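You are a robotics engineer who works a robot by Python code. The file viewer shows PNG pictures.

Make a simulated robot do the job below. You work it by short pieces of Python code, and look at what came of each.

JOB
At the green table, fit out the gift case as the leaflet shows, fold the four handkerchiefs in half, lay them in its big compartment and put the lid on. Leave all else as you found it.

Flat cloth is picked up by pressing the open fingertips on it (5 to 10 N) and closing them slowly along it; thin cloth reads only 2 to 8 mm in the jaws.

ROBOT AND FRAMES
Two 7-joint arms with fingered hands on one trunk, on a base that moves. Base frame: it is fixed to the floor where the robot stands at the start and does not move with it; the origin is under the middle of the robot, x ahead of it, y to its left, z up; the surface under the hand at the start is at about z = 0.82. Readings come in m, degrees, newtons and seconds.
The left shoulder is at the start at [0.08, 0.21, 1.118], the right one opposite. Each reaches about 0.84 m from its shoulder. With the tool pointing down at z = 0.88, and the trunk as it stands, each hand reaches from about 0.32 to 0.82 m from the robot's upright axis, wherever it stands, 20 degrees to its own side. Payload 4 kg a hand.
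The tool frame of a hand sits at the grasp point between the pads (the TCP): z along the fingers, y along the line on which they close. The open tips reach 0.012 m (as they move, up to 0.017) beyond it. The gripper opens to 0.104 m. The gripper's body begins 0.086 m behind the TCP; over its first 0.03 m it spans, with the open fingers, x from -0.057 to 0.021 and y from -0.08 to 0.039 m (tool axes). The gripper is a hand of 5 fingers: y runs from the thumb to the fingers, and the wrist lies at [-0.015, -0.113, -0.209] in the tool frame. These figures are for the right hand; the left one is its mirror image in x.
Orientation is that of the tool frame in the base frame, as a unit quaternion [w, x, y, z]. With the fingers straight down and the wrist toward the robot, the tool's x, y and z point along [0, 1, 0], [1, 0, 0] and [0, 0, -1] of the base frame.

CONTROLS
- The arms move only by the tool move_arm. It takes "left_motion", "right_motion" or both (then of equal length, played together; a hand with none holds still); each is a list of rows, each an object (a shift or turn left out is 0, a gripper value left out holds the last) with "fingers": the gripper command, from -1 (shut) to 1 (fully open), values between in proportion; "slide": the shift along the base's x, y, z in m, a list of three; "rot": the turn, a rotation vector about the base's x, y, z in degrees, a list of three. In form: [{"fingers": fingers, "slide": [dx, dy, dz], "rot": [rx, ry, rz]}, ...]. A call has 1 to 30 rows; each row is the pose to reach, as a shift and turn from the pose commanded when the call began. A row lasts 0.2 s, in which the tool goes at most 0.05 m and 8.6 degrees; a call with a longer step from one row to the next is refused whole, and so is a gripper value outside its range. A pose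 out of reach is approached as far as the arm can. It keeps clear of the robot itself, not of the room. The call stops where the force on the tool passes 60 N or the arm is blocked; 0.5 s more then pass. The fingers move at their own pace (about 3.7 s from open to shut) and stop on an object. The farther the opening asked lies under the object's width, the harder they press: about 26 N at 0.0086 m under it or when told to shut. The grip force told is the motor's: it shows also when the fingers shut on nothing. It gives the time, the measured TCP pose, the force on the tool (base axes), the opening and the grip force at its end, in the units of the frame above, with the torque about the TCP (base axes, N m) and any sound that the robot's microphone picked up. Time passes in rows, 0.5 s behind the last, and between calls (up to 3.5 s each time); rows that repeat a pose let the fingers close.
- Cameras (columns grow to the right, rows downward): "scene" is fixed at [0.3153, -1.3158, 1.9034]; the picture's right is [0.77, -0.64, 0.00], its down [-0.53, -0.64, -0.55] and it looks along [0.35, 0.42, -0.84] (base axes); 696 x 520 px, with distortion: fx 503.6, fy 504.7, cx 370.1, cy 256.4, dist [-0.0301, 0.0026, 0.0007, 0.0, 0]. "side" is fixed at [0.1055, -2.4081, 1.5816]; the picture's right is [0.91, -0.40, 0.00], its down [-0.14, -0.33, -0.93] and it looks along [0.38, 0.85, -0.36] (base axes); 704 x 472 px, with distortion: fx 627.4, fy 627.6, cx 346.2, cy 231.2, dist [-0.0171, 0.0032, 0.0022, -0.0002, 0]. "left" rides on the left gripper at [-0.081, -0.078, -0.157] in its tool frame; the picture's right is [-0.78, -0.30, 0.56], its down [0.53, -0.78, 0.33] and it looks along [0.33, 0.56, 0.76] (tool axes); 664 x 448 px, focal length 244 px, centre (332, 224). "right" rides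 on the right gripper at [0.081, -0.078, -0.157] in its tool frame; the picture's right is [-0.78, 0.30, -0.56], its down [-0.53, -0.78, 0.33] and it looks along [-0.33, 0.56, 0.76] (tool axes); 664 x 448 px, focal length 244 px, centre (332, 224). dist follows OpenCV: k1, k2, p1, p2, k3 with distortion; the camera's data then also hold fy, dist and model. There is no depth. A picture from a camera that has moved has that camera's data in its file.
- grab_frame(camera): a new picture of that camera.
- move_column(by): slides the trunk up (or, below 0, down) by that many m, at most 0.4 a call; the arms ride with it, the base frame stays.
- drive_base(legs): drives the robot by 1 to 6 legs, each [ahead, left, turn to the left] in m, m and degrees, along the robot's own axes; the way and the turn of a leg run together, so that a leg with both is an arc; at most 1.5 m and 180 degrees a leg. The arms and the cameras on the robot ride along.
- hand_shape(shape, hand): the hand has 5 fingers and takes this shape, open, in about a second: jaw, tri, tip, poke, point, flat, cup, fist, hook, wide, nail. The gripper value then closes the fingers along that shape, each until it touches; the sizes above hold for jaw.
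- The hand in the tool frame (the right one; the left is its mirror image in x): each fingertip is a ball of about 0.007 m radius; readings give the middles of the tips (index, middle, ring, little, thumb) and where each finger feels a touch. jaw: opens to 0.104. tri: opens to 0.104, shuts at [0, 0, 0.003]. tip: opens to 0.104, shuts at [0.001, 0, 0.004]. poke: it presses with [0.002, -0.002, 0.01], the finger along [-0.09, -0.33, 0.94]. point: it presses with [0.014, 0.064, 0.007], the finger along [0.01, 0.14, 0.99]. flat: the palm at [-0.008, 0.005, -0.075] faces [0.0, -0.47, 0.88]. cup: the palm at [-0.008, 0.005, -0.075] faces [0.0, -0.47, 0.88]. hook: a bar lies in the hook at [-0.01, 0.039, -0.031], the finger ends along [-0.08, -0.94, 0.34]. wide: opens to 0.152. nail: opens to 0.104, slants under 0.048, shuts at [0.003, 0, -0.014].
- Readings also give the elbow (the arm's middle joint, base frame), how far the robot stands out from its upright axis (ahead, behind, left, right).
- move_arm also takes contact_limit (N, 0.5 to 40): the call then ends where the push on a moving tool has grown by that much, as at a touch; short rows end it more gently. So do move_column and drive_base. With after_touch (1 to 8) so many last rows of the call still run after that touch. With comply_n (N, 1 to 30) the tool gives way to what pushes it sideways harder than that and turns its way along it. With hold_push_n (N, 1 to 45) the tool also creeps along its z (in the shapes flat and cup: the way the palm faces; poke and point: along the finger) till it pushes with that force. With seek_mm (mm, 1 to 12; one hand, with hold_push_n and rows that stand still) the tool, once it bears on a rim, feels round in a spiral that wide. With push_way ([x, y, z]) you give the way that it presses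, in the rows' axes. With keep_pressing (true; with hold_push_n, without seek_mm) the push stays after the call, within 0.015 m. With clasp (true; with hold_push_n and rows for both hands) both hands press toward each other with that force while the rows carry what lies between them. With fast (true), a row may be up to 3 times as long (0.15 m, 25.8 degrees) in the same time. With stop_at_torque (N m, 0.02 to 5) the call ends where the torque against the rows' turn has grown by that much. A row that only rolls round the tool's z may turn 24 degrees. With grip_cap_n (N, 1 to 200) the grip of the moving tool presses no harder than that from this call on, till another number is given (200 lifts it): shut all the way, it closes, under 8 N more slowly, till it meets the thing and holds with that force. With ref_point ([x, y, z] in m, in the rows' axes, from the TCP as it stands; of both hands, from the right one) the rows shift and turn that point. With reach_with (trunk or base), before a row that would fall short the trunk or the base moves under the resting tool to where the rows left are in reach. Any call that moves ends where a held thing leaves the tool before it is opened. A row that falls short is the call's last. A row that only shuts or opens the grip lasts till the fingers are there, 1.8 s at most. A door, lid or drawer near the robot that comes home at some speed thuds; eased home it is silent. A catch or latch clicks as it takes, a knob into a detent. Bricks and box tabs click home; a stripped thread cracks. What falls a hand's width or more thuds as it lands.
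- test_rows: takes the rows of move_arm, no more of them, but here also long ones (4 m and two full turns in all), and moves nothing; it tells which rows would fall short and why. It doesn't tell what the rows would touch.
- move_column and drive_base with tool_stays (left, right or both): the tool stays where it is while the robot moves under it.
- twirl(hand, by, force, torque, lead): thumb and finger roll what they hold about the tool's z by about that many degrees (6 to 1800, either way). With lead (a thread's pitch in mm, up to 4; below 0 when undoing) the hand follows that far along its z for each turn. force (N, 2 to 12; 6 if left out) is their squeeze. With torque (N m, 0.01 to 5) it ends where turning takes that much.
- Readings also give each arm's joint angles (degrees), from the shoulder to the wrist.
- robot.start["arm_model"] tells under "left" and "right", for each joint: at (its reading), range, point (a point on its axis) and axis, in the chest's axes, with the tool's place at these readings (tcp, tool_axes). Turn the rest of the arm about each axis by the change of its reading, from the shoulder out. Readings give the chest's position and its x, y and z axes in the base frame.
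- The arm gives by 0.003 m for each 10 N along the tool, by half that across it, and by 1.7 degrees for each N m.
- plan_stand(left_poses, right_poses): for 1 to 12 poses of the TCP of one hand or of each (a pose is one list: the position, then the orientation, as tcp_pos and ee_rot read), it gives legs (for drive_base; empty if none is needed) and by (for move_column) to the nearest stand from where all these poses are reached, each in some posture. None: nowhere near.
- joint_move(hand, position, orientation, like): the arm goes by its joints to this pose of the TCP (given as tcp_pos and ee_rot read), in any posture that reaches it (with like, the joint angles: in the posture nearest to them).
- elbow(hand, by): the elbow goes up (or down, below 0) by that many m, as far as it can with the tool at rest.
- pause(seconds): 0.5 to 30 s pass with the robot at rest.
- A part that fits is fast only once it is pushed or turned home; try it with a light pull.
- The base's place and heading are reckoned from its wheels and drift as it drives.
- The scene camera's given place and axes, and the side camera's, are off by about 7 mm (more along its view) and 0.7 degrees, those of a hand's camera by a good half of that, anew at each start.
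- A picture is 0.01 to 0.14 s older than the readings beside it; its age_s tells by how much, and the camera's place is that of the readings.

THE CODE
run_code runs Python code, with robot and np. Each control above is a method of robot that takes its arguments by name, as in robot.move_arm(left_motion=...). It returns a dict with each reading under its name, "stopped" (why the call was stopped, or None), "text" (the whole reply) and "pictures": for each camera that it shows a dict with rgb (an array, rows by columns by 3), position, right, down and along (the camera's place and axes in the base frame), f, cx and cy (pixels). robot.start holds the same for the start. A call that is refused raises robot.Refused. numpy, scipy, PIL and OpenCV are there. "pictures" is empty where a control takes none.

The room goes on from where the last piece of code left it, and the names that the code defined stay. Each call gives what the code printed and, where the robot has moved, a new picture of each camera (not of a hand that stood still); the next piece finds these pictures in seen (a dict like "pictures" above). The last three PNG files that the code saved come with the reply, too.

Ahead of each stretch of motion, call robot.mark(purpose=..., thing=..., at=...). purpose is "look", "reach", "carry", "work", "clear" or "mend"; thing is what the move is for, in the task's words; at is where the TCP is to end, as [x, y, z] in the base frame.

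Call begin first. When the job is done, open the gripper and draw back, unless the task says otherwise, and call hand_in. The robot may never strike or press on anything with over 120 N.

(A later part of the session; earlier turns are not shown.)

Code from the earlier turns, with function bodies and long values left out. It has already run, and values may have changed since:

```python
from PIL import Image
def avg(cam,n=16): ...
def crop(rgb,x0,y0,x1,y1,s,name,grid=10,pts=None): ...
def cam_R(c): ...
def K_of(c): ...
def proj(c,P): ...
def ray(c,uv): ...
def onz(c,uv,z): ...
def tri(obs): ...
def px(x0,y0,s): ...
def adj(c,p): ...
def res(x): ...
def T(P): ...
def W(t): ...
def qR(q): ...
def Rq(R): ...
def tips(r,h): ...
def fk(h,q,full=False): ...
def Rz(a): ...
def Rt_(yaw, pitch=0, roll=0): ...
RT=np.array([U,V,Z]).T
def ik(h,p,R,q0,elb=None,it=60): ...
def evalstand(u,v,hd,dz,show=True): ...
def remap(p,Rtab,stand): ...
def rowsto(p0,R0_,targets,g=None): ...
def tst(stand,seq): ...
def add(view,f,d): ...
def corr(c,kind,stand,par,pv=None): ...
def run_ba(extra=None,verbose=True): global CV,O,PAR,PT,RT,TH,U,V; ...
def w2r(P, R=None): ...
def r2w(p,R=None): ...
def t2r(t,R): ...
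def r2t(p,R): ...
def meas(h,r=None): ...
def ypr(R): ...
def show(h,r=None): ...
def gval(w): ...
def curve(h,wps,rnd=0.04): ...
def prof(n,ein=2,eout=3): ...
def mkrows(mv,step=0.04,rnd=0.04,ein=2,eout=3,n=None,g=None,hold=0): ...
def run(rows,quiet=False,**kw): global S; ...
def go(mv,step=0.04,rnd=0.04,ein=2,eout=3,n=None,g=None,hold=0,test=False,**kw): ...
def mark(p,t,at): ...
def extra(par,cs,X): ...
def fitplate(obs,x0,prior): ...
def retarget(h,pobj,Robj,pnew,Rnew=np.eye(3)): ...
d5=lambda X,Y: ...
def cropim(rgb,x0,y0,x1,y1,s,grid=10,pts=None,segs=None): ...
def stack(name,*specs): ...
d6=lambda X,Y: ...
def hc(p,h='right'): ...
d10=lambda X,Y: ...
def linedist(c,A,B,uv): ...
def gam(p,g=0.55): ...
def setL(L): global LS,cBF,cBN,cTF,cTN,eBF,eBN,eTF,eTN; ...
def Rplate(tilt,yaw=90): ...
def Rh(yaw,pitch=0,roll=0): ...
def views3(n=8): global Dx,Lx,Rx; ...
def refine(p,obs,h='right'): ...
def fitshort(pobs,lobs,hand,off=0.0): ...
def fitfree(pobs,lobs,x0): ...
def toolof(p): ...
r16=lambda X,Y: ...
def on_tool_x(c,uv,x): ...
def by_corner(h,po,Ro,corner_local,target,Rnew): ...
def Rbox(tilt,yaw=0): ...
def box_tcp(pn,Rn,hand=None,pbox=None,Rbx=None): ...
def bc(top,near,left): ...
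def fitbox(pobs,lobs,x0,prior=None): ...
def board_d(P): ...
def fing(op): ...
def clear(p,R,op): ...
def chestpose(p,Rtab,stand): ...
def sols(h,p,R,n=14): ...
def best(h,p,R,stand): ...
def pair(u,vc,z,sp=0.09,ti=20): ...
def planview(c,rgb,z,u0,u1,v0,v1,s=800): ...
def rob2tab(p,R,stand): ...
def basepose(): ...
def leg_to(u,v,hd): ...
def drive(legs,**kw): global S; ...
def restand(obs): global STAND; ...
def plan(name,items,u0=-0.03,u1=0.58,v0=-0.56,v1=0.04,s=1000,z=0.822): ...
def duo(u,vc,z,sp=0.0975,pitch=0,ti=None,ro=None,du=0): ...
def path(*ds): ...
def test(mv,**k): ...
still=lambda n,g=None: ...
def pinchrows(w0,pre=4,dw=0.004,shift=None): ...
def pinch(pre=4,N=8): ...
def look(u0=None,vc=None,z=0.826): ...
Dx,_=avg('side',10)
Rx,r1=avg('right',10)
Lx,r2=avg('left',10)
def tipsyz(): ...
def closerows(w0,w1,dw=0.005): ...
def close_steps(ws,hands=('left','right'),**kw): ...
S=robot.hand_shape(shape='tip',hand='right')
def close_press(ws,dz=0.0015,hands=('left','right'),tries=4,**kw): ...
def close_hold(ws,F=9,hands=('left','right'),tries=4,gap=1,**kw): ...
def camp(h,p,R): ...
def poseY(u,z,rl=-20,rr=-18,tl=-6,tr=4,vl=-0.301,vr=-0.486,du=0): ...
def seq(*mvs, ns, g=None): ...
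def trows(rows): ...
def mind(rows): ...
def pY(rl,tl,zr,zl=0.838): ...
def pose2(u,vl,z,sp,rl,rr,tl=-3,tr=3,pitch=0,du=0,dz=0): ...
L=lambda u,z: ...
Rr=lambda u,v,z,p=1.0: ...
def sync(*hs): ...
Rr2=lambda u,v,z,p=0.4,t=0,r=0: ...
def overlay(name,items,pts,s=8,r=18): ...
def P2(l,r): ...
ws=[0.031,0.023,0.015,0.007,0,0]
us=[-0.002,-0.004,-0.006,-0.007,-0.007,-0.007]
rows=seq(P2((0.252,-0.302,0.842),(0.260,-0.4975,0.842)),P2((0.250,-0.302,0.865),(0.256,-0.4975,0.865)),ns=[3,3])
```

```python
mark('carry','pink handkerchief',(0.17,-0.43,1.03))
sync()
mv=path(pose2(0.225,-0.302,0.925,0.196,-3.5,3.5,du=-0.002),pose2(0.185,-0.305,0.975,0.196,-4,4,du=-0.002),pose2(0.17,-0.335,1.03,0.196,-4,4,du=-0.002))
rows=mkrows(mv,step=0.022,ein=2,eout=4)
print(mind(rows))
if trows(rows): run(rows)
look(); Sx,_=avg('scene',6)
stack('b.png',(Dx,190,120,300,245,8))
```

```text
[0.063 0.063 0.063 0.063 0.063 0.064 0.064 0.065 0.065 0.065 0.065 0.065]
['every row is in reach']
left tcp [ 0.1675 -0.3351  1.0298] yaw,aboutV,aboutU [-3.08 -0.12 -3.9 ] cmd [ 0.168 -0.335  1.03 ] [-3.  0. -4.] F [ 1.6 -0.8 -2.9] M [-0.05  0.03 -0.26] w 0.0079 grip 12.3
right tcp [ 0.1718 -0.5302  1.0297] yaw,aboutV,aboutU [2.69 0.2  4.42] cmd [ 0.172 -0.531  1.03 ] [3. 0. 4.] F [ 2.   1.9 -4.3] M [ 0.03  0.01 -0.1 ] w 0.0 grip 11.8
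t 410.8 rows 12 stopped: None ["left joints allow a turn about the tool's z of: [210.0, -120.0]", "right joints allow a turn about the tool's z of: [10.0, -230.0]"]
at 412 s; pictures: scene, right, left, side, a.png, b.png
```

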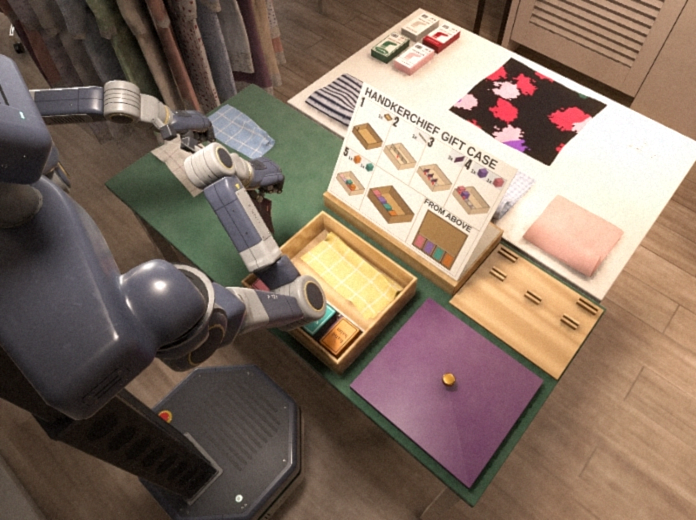

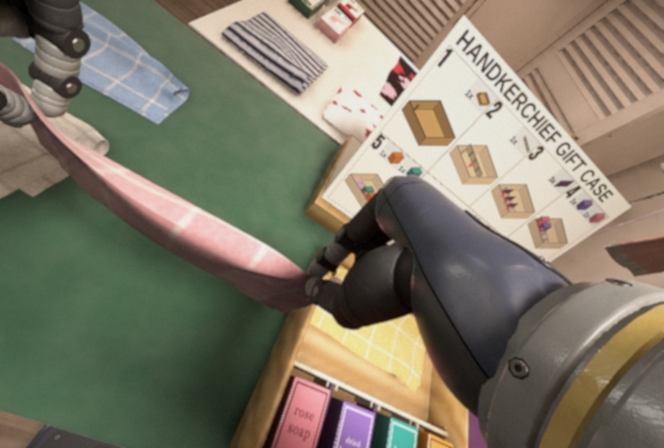

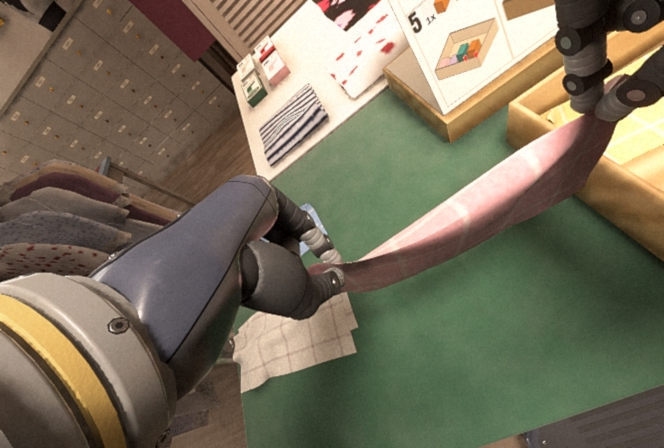

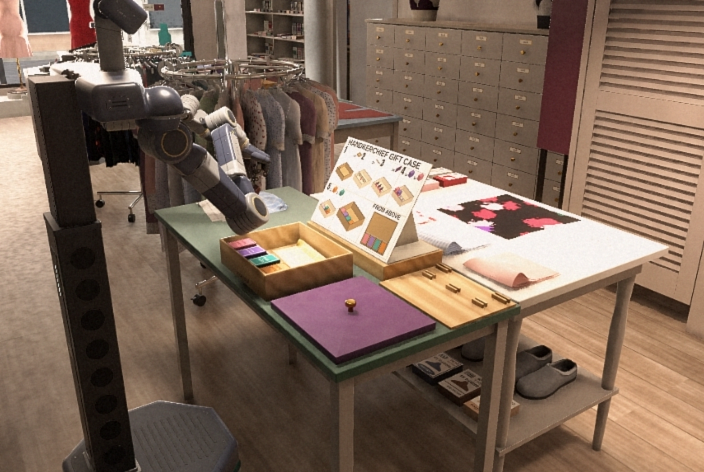

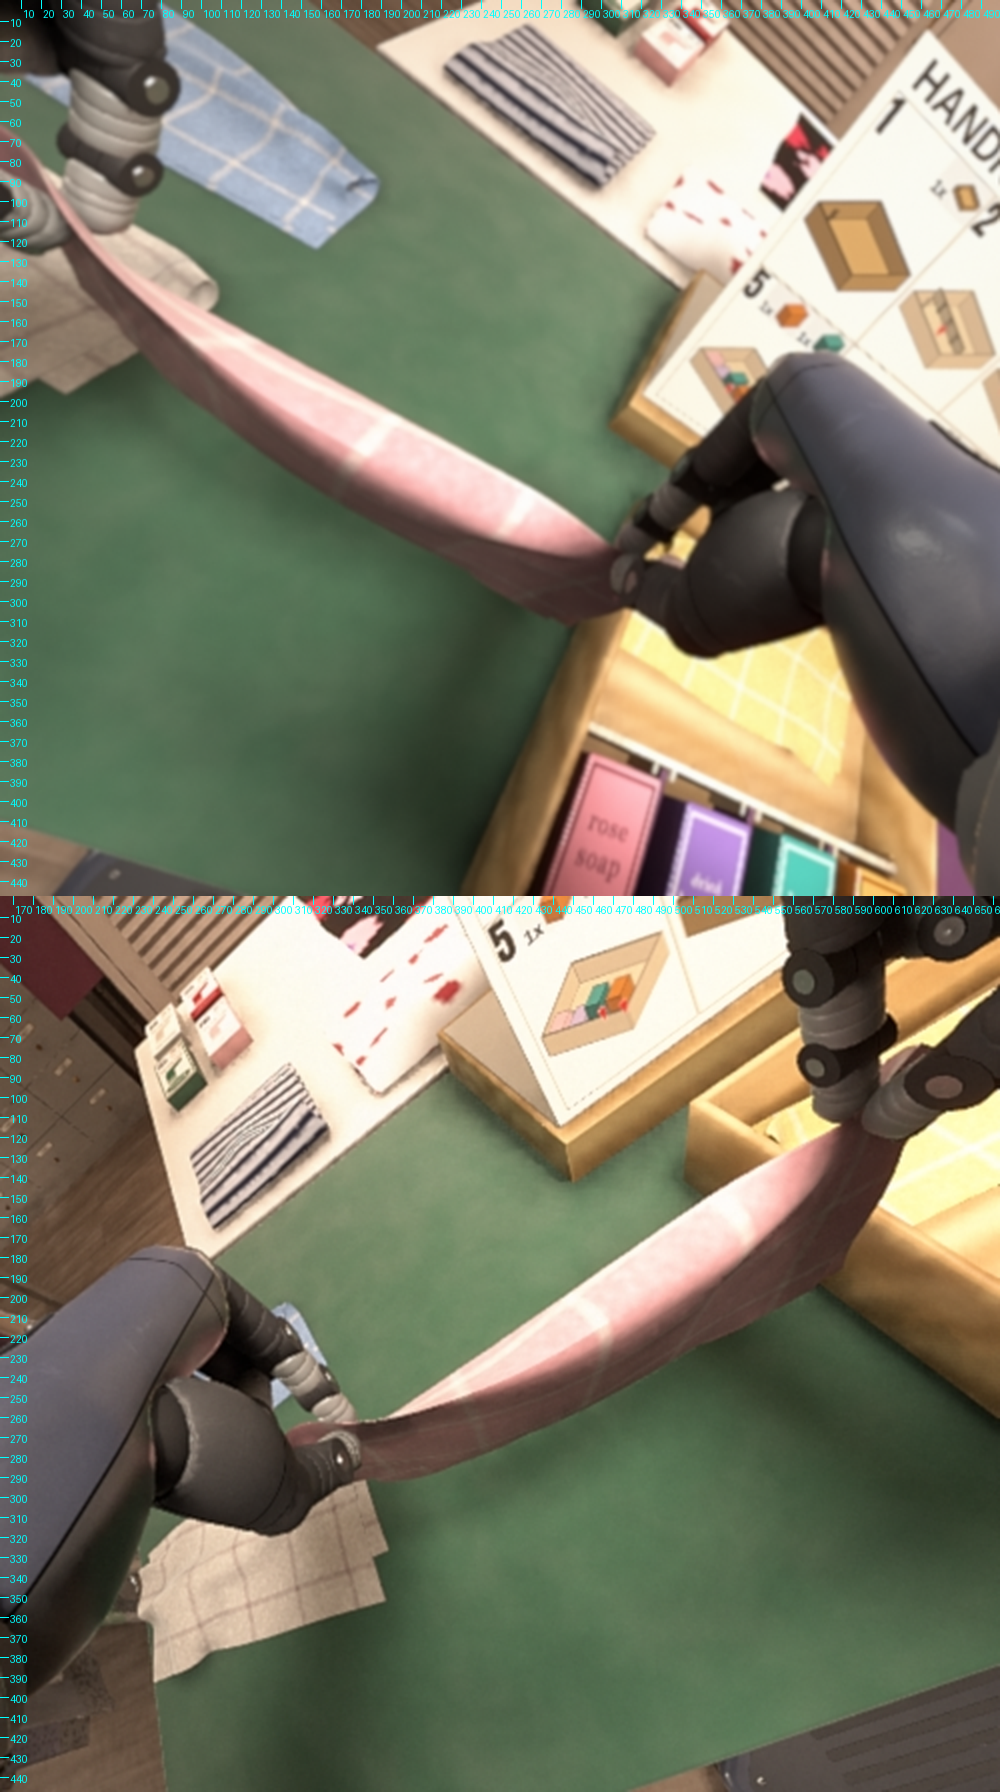

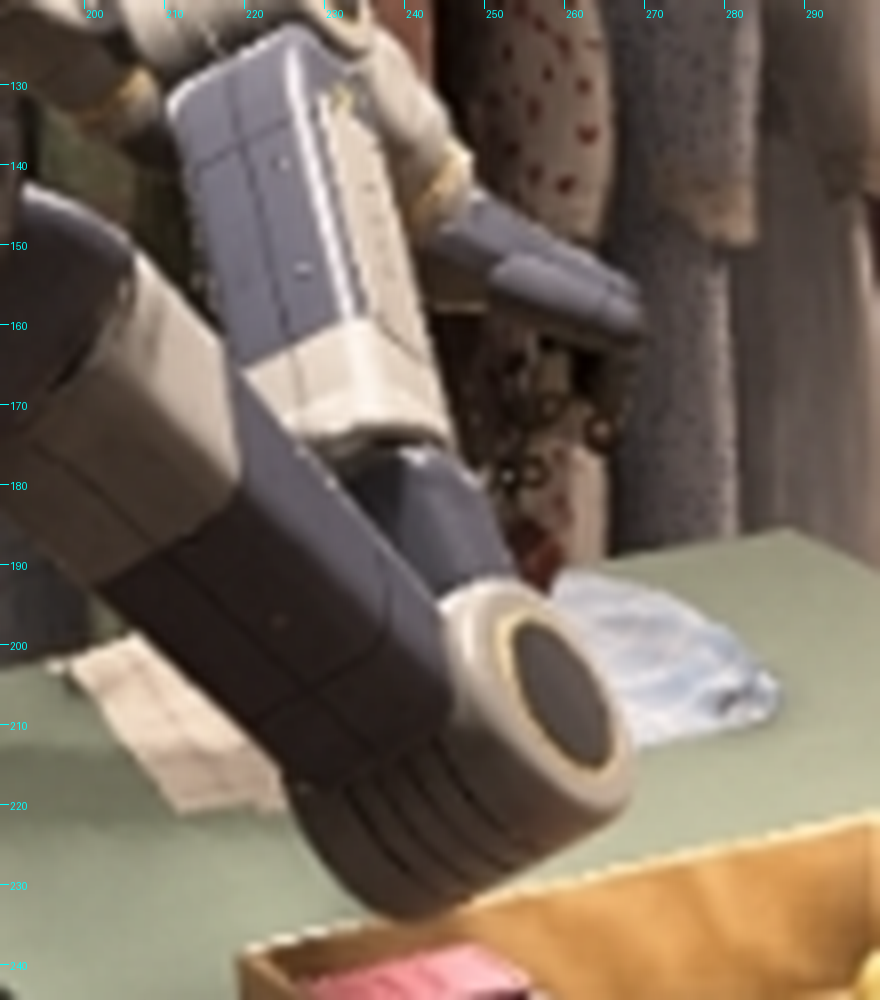

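```python
views3()
for h in('left','right'): show(h)
print(T(r2w(S['right_elbow'])),T(r2w(S['left_elbow'])),basepose())
Image.fromarray(Rx['rgb']).resize((1328,896)).save('a.png')
Image.fromarray(Lx['rgb']).resize((1328,896)).save('b.png')
sc,_=avg('scene',4)
stack('c.png',(sc,0,0,696,520,2))
```

```text
left tcp [ 0.1675 -0.3351  1.0298] yaw,aboutV,aboutU [-3.08 -0.12 -3.9 ] cmd [ 0.168 -0.335  1.03 ] [-3.  0. -4.] F [ 1.6 -0.8 -2.9] M [-0.05  0.03 -0.26] w 0.0079 grip 12.3
right tcp [ 0.1718 -0.5302  1.0297] yaw,aboutV,aboutU [2.69 0.2  4.42] cmd [ 0.172 -0.531  1.03 ] [3. 0. 4.] F [ 2.   1.9 -4.3] M [ 0.03  0.01 -0.1 ] w 0.0 grip 11.8
[ 0.0261 -0.7851  1.033 ] [-0.1412 -0.0711  1.231 ] (np.float64(-0.24899413102484852), np.float64(-0.5831583089889757), np.float64(-0.01069469441406029))
at 412 s; pictures: a.png, b.png, c.png
```

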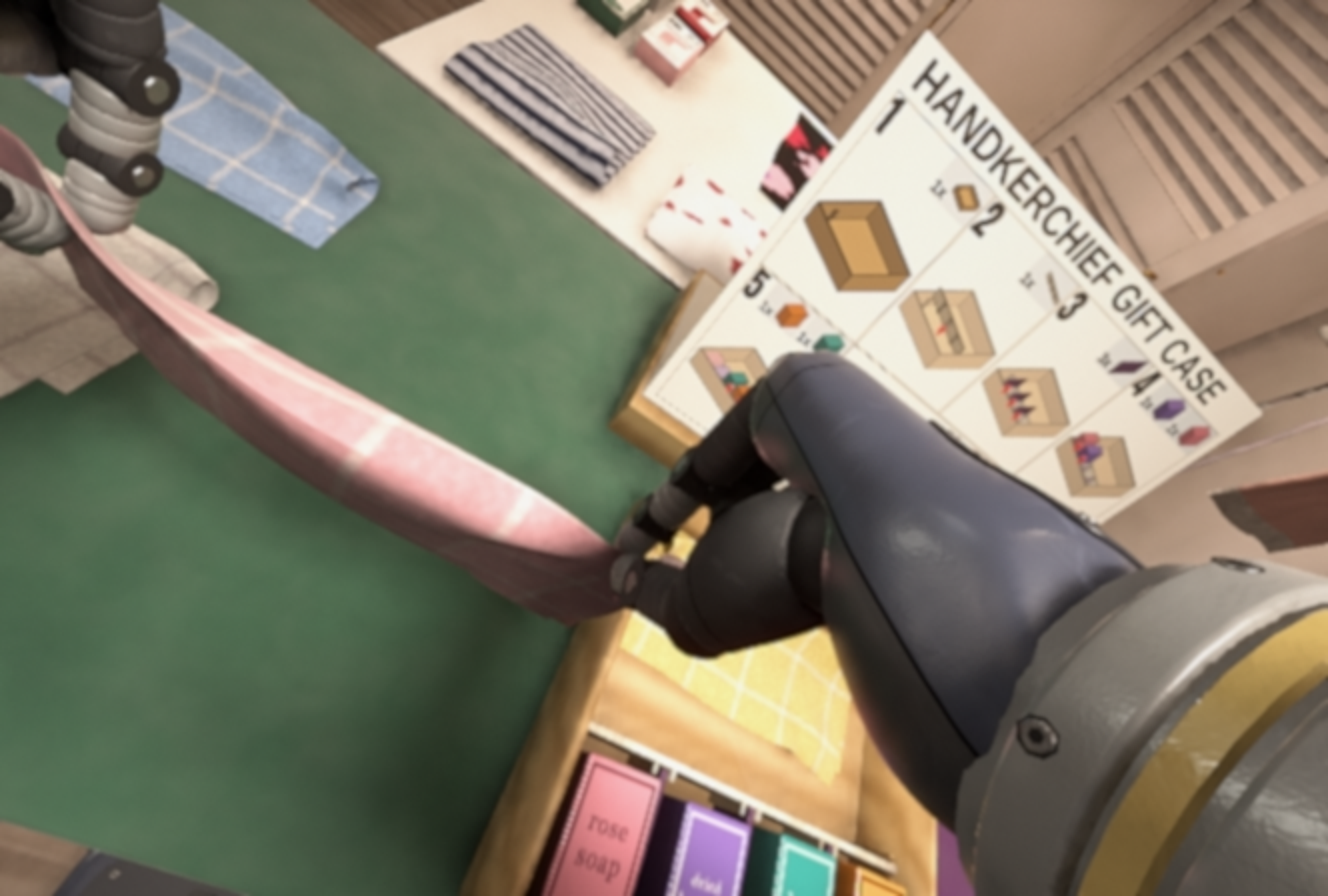

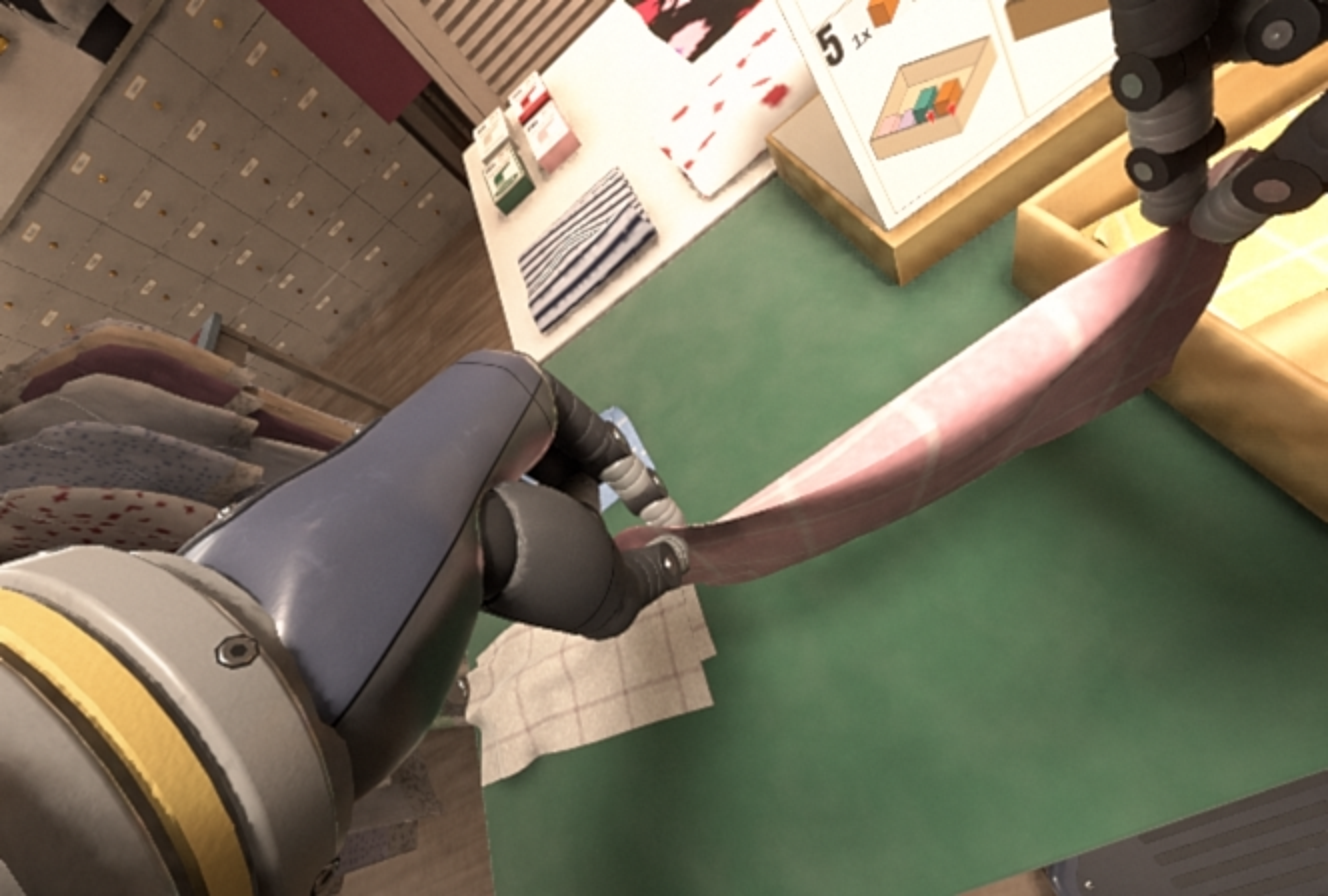

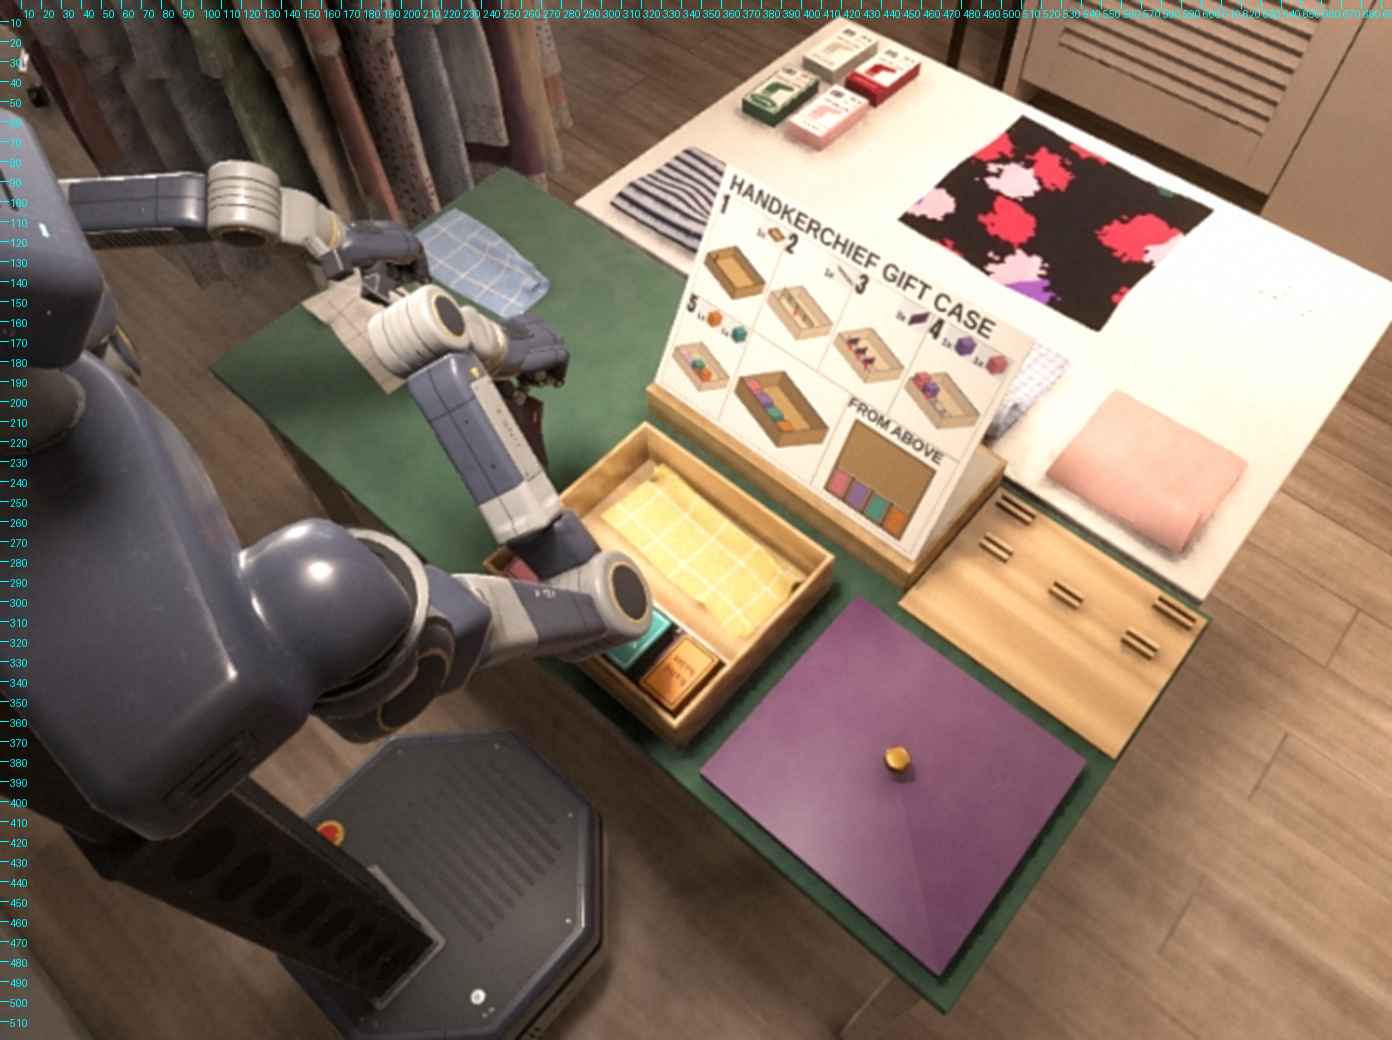

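```python
sp=0.196
wp=[pose2(0.168,-0.345,1.048,sp,-4,4),pose2(0.150,-0.56,1.048,sp,-4,4),pose2(0.142,-0.638,1.035,sp,-4,4,pitch=-2)]
rows=mkrows(path(*wp),step=0.03,rnd=0.03,ein=3,eout=5)
print(mind(rows))
if trows(rows):
    mark('carry','pink handkerchief',(0.255,-0.834,0.865))
    r=run(rows)
    print(T(r2w(S['right_elbow'])),T(r2w(S['left_elbow'])))
    views3()
    Image.fromarray(Rx['rgb']).resize((1328,896)).save('a.png')
    Image.fromarray(Lx['rgb']).resize((1328,896)).save('b.png')
```

```text
[0.065 0.064 0.064 0.064 0.064 0.064 0.064 0.064 0.065 0.065 0.065 0.065 0.065 0.065 0.065]
['every row is in reach']
left tcp [ 0.1418 -0.6377  1.0344] yaw,aboutV,aboutU [-2.86 -2.16 -3.61] cmd [ 0.142 -0.638  1.035] [-3. -2. -4.] F [ 0.4 -1.1 -2.8] M [-0.01 -0.2   0.03] w 0.0073 grip 12.1
right tcp [ 0.1411 -0.8337  1.0345] yaw,aboutV,aboutU [ 2.87 -1.73  4.06] cmd [ 0.142 -0.834  1.035] [ 3. -2.  4.] F [ 2.7  1.  -1.1] M [-0.16  0.26  0.07] w 0.0 grip 11.8
t 415.7 rows 15 stopped: None ["left joints allow a turn about the tool's z of: [250.0, -80.0]", "right joints allow a turn about the tool's z of: [20.0, -220.0]"]
[-0.1259 -0.8815  0.977 ] [ 0.125  -0.3209  1.239 ]
at 416 s; pictures: scene, right, left, side, a.png, b.png
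```

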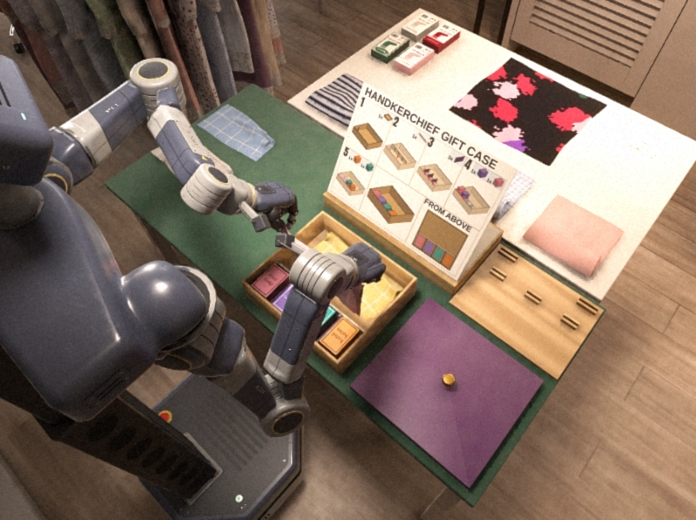

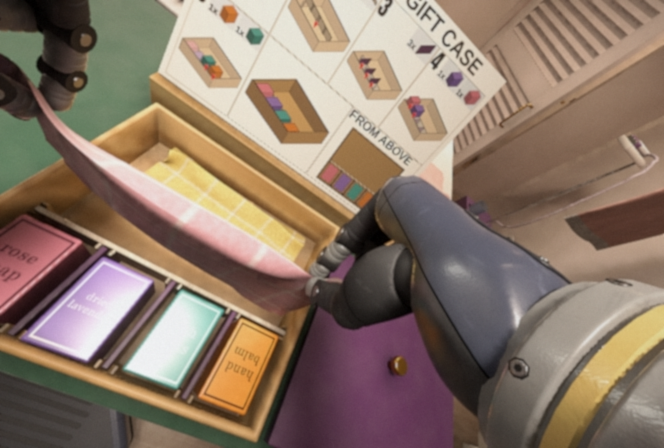

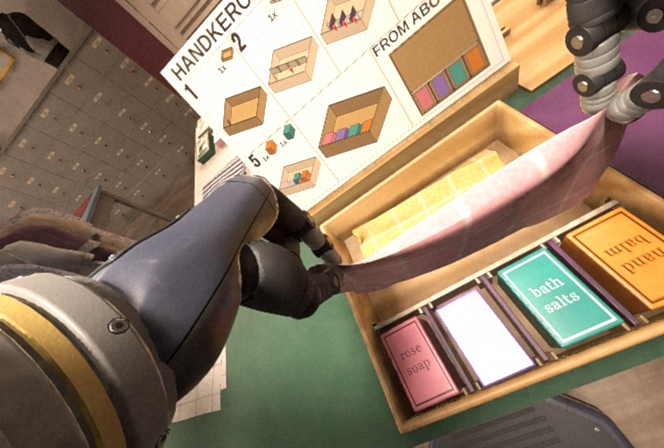

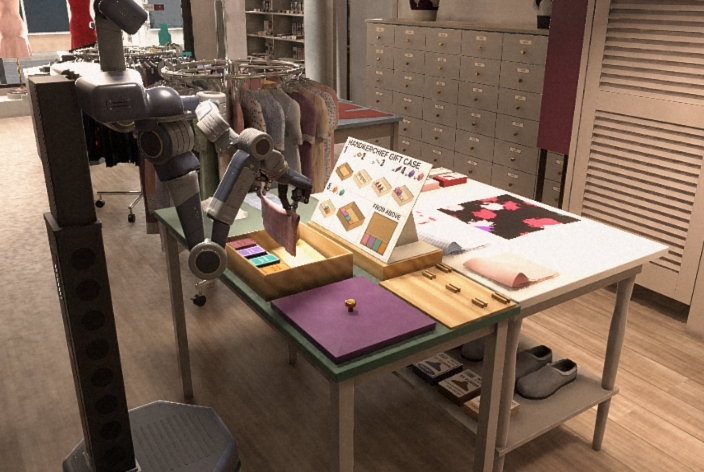

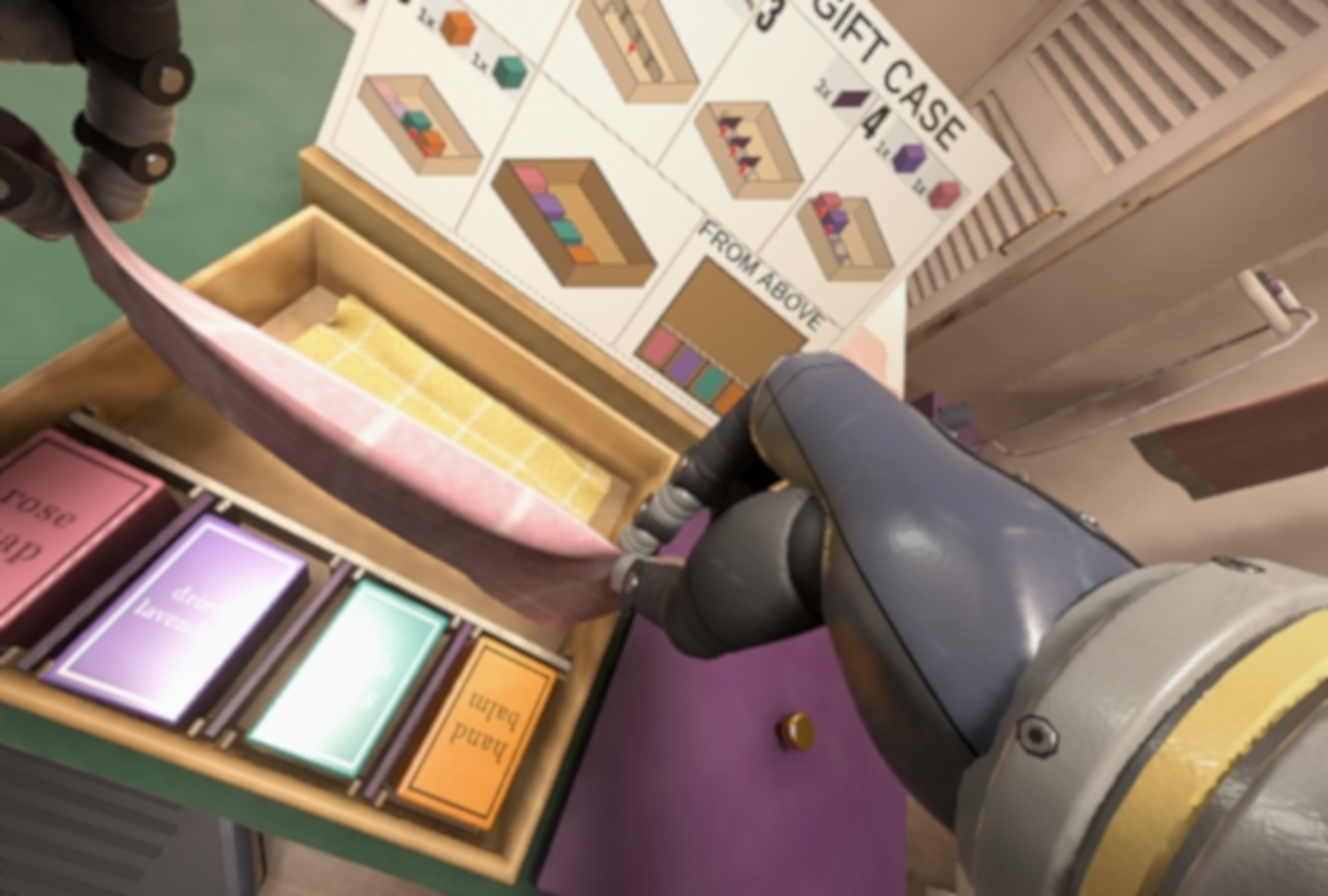

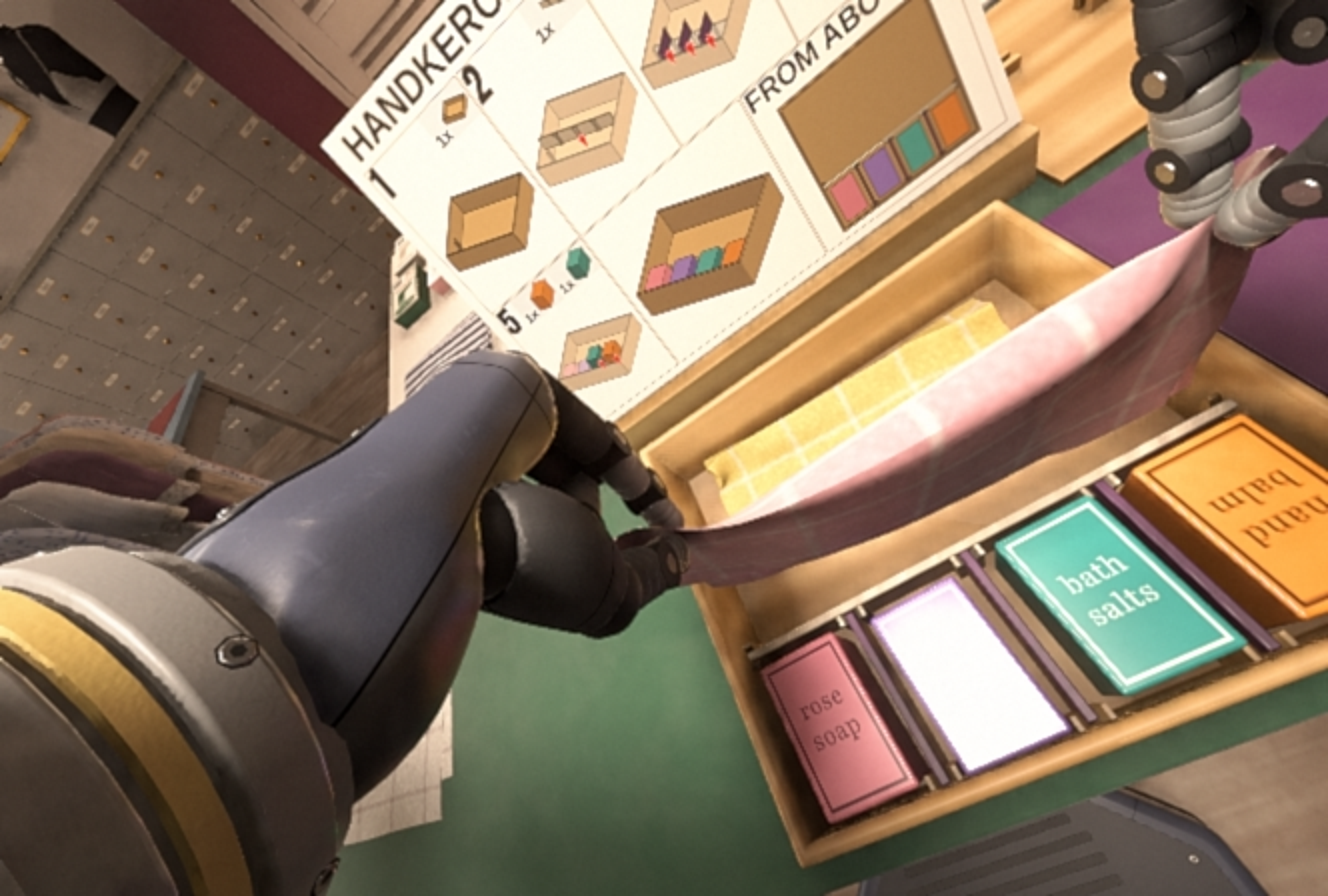

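```python
for h in('left','right'): show(h)
print(S['time'],S['right_joint_angles'] if 'right_joint_angles' in S else [k for k in S])
sd,_=avg('side',6)
stack('a.png',(sd,180,130,380,310,6))
stack('b.png',(Lx,320,60,664,330,4))
stack('c.png',(Rx,0,40,360,340,4))
```

```text
left tcp [ 0.1418 -0.6377  1.0344] yaw,aboutV,aboutU [-2.86 -2.16 -3.61] cmd [ 0.142 -0.638  1.035] [-3. -2. -4.] F [ 0.4 -1.1 -2.8] M [-0.01 -0.2   0.03] w 0.0073 grip 12.1
right tcp [ 0.1411 -0.8337  1.0345] yaw,aboutV,aboutU [ 2.87 -1.73  4.06] cmd [ 0.142 -0.834  1.035] [ 3. -2.  4.] F [ 2.7  1.  -1.1] M [-0.16  0.26  0.07] w 0.0 grip 11.8
415.7 ['stopped', 'text', 'time', 'left_tcp_pos', 'left_ee_rot', 'left_contact_force', 'left_ft_torque', 'left_gripper_width', 'left_grip_force', 'left_shape', 'left_fingertips', 'left_joint angles', 'left_elbow', 'right_tcp_pos', 'right_ee_rot', 'right_contact_force', 'right_ft_torque', 'right_gripper_width', 'right_grip_force', 'right_shape', 'right_fingertips', 'right_joint angles', 'right_elbow', "left joints allow a turn about the tool's z of", "right joints allow a turn about the tool's z of", 'trunk travel left (down, up)', 'robot x, y, heading', 'stands out', 'chest position', 'chest axes', 'pictures']
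at 416 s; pictures: a.png, b.png, c.png
```

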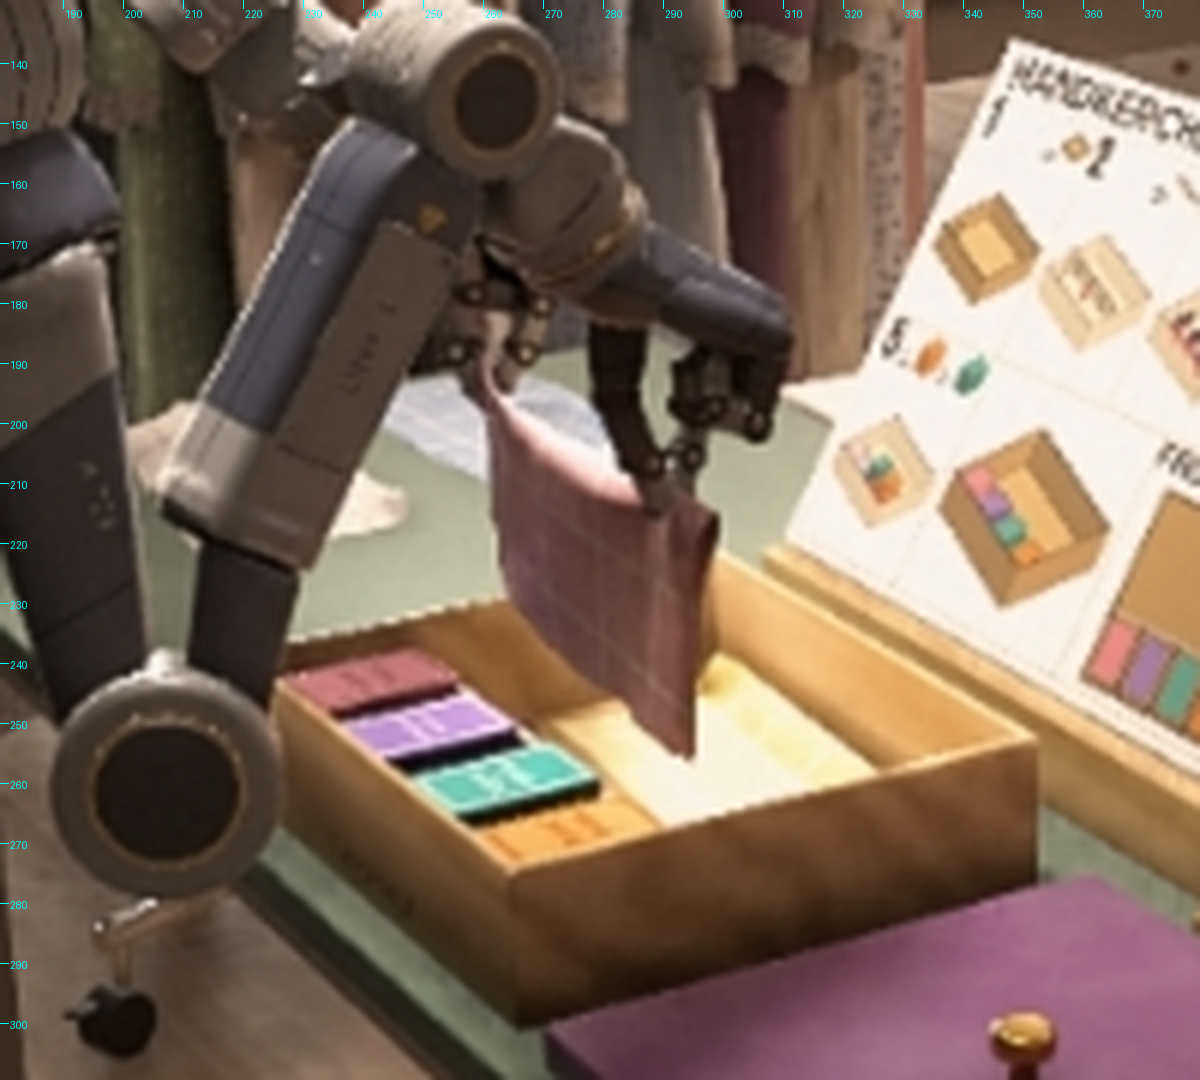

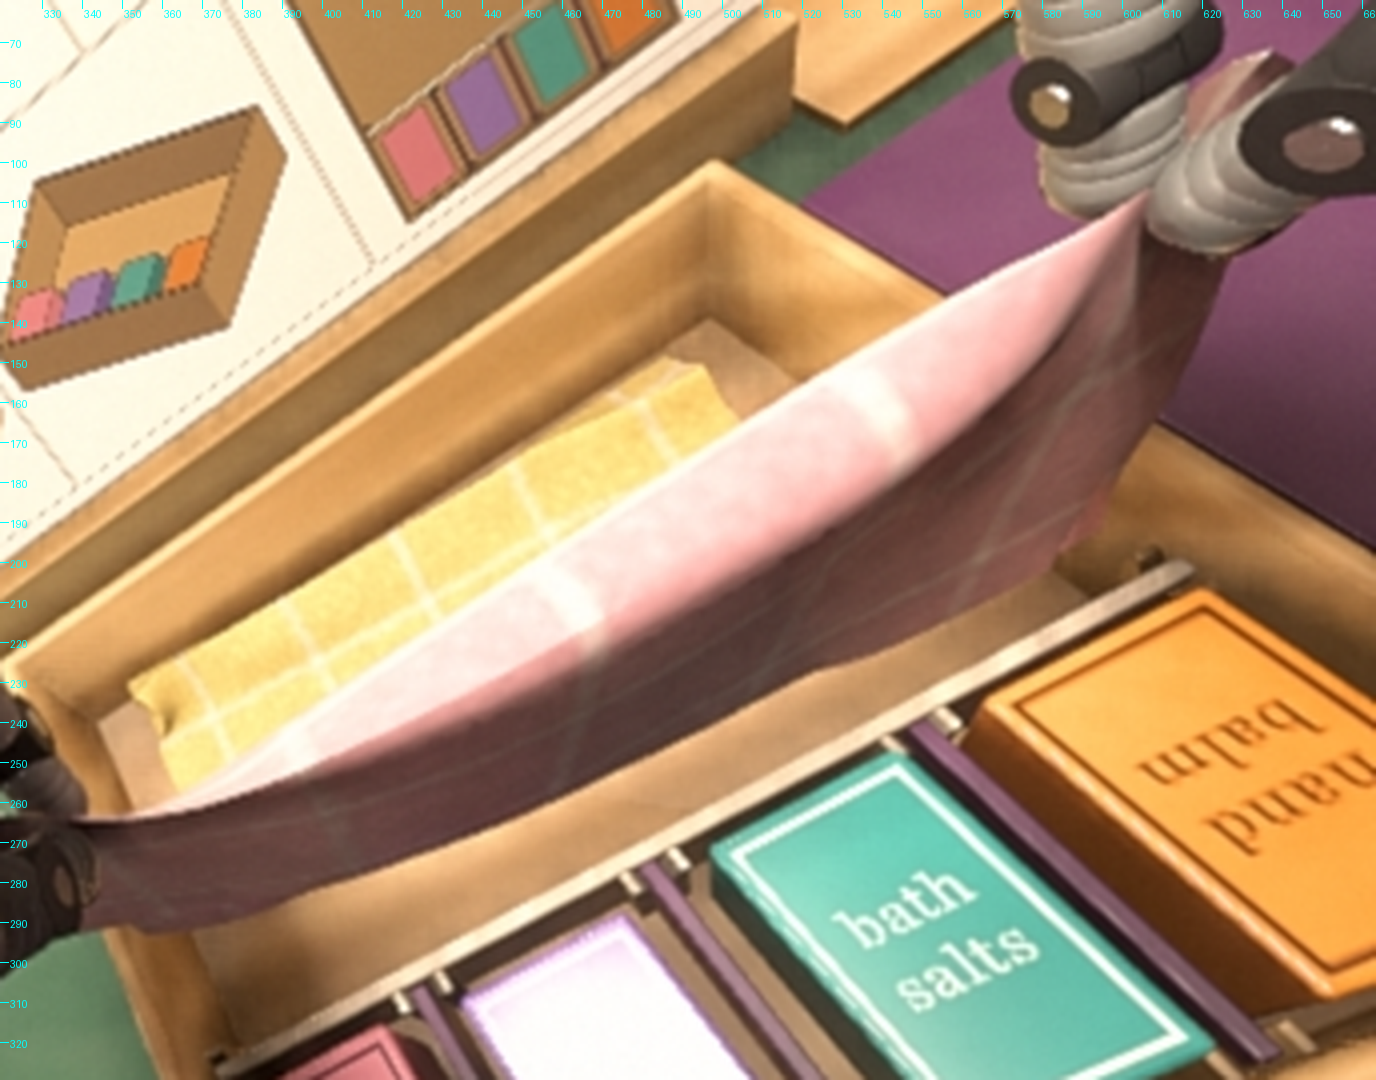

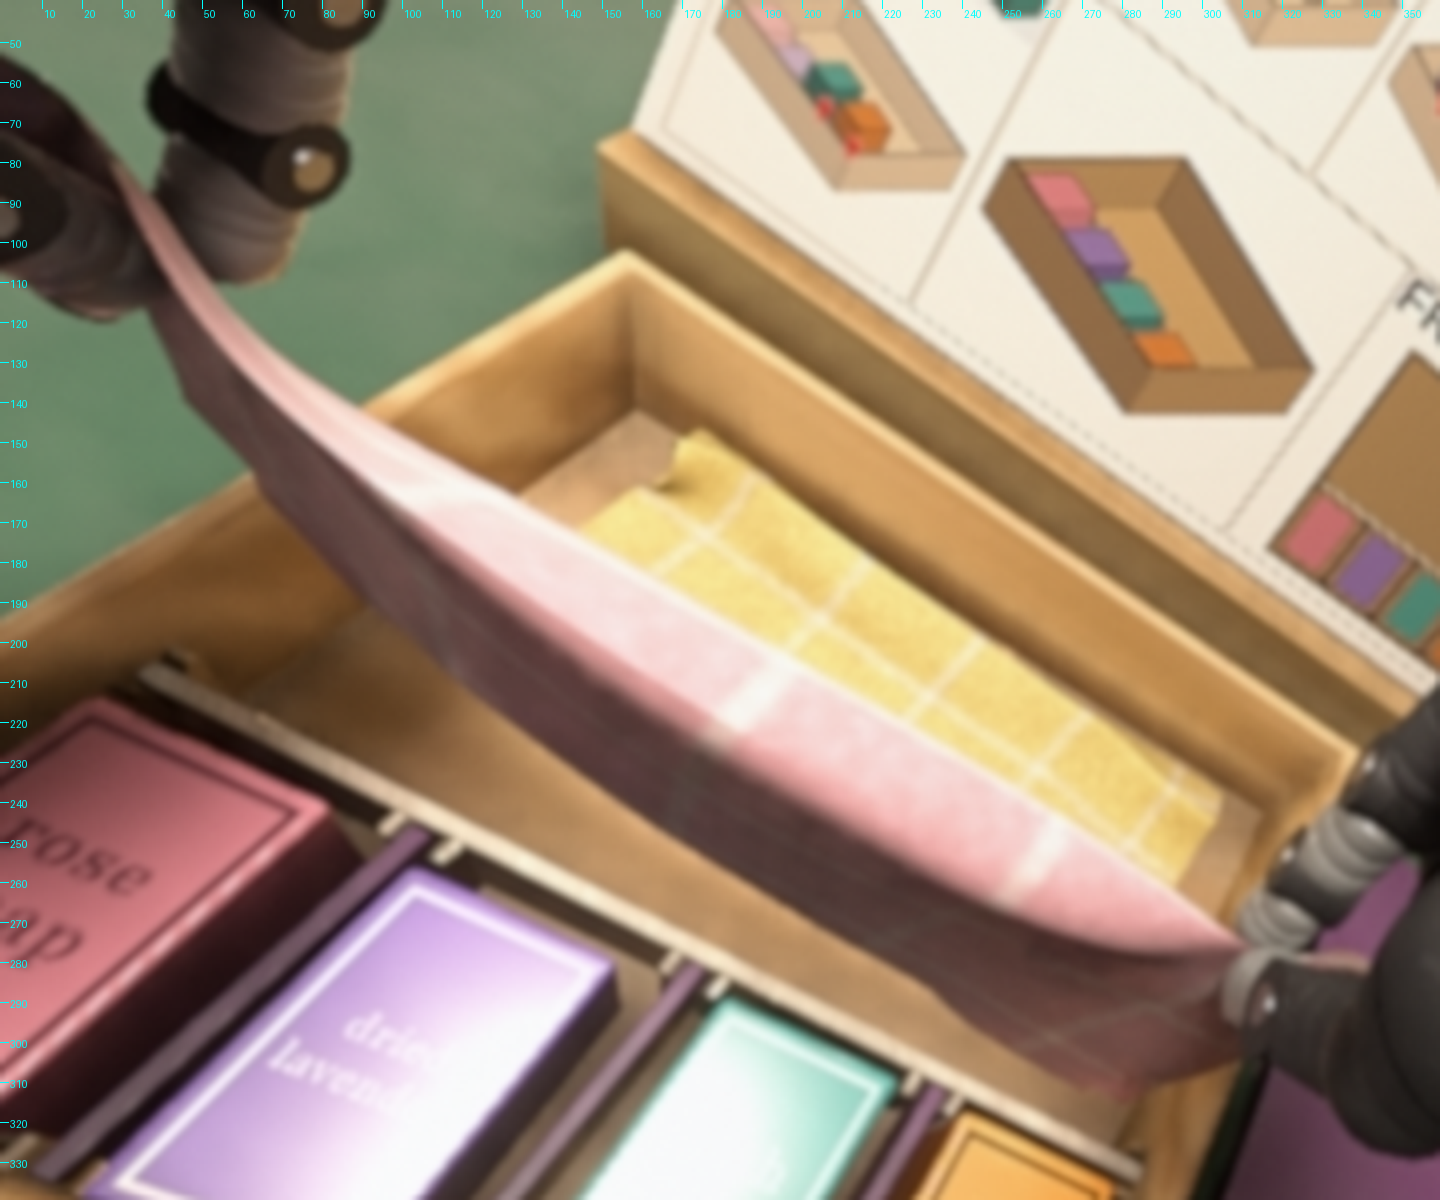

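```python
VL=-0.638
wp=[pose2(0.144,VL,0.99,sp,-4,4,pitch=-5,du=0.002),pose2(0.148,VL,0.947,sp,-4,4,pitch=-10,du=0.003),pose2(0.185,VL,0.914,sp,-4,4,pitch=-15,du=0.002),pose2(0.226,VL,0.883,sp,-4,4,pitch=-20,du=-0.002),pose2(0.238,VL,0.874,sp,-4,4,pitch=-20,du=-0.003)]
rows=mkrows(path(*wp),step=0.02,rnd=0.025,eout=4)
print(mind(rows))
if trows(rows):
    r=run(rows)
    print(T(r2w(S['right_elbow'])),T(r2w(S['left_elbow'])))
    look(0.02,-0.736,0.83)
```

```text
[0.065 0.066 0.066 0.067 0.067 0.068 0.068 0.069 0.069 0.07  0.07  0.07  0.07  0.07 ]
['every row is in reach']
left tcp [ 0.2345 -0.6377  0.8731] yaw,aboutV,aboutU [ -3.1  -20.14  -3.61] cmd [ 0.235 -0.638  0.874] [ -3. -20.  -4.] F [ 0.  -1.1 -1.5] M [-0.02 -0.23  0.09] w 0.0073 grip 12.1
right tcp [ 0.2406 -0.8336  0.8737] yaw,aboutV,aboutU [  2.75 -19.55   4.5 ] cmd [ 0.241 -0.834  0.874] [  3. -20.   4.] F [-1.   0.7 -0.8] M [-0.12 -0.2   0.05] w 0.0 grip 11.9
t 419.0 rows 14 stopped: None ["left joints allow a turn about the tool's z of: [360.0, -120.0]", "right joints allow a turn about the tool's z of: [70.0, -220.0]"]
[-0.204  -0.7547  0.962 ] [ 0.1141 -0.3384  1.167 ]
at 419 s; pictures: scene, right, left, side, a.png, c.png
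```

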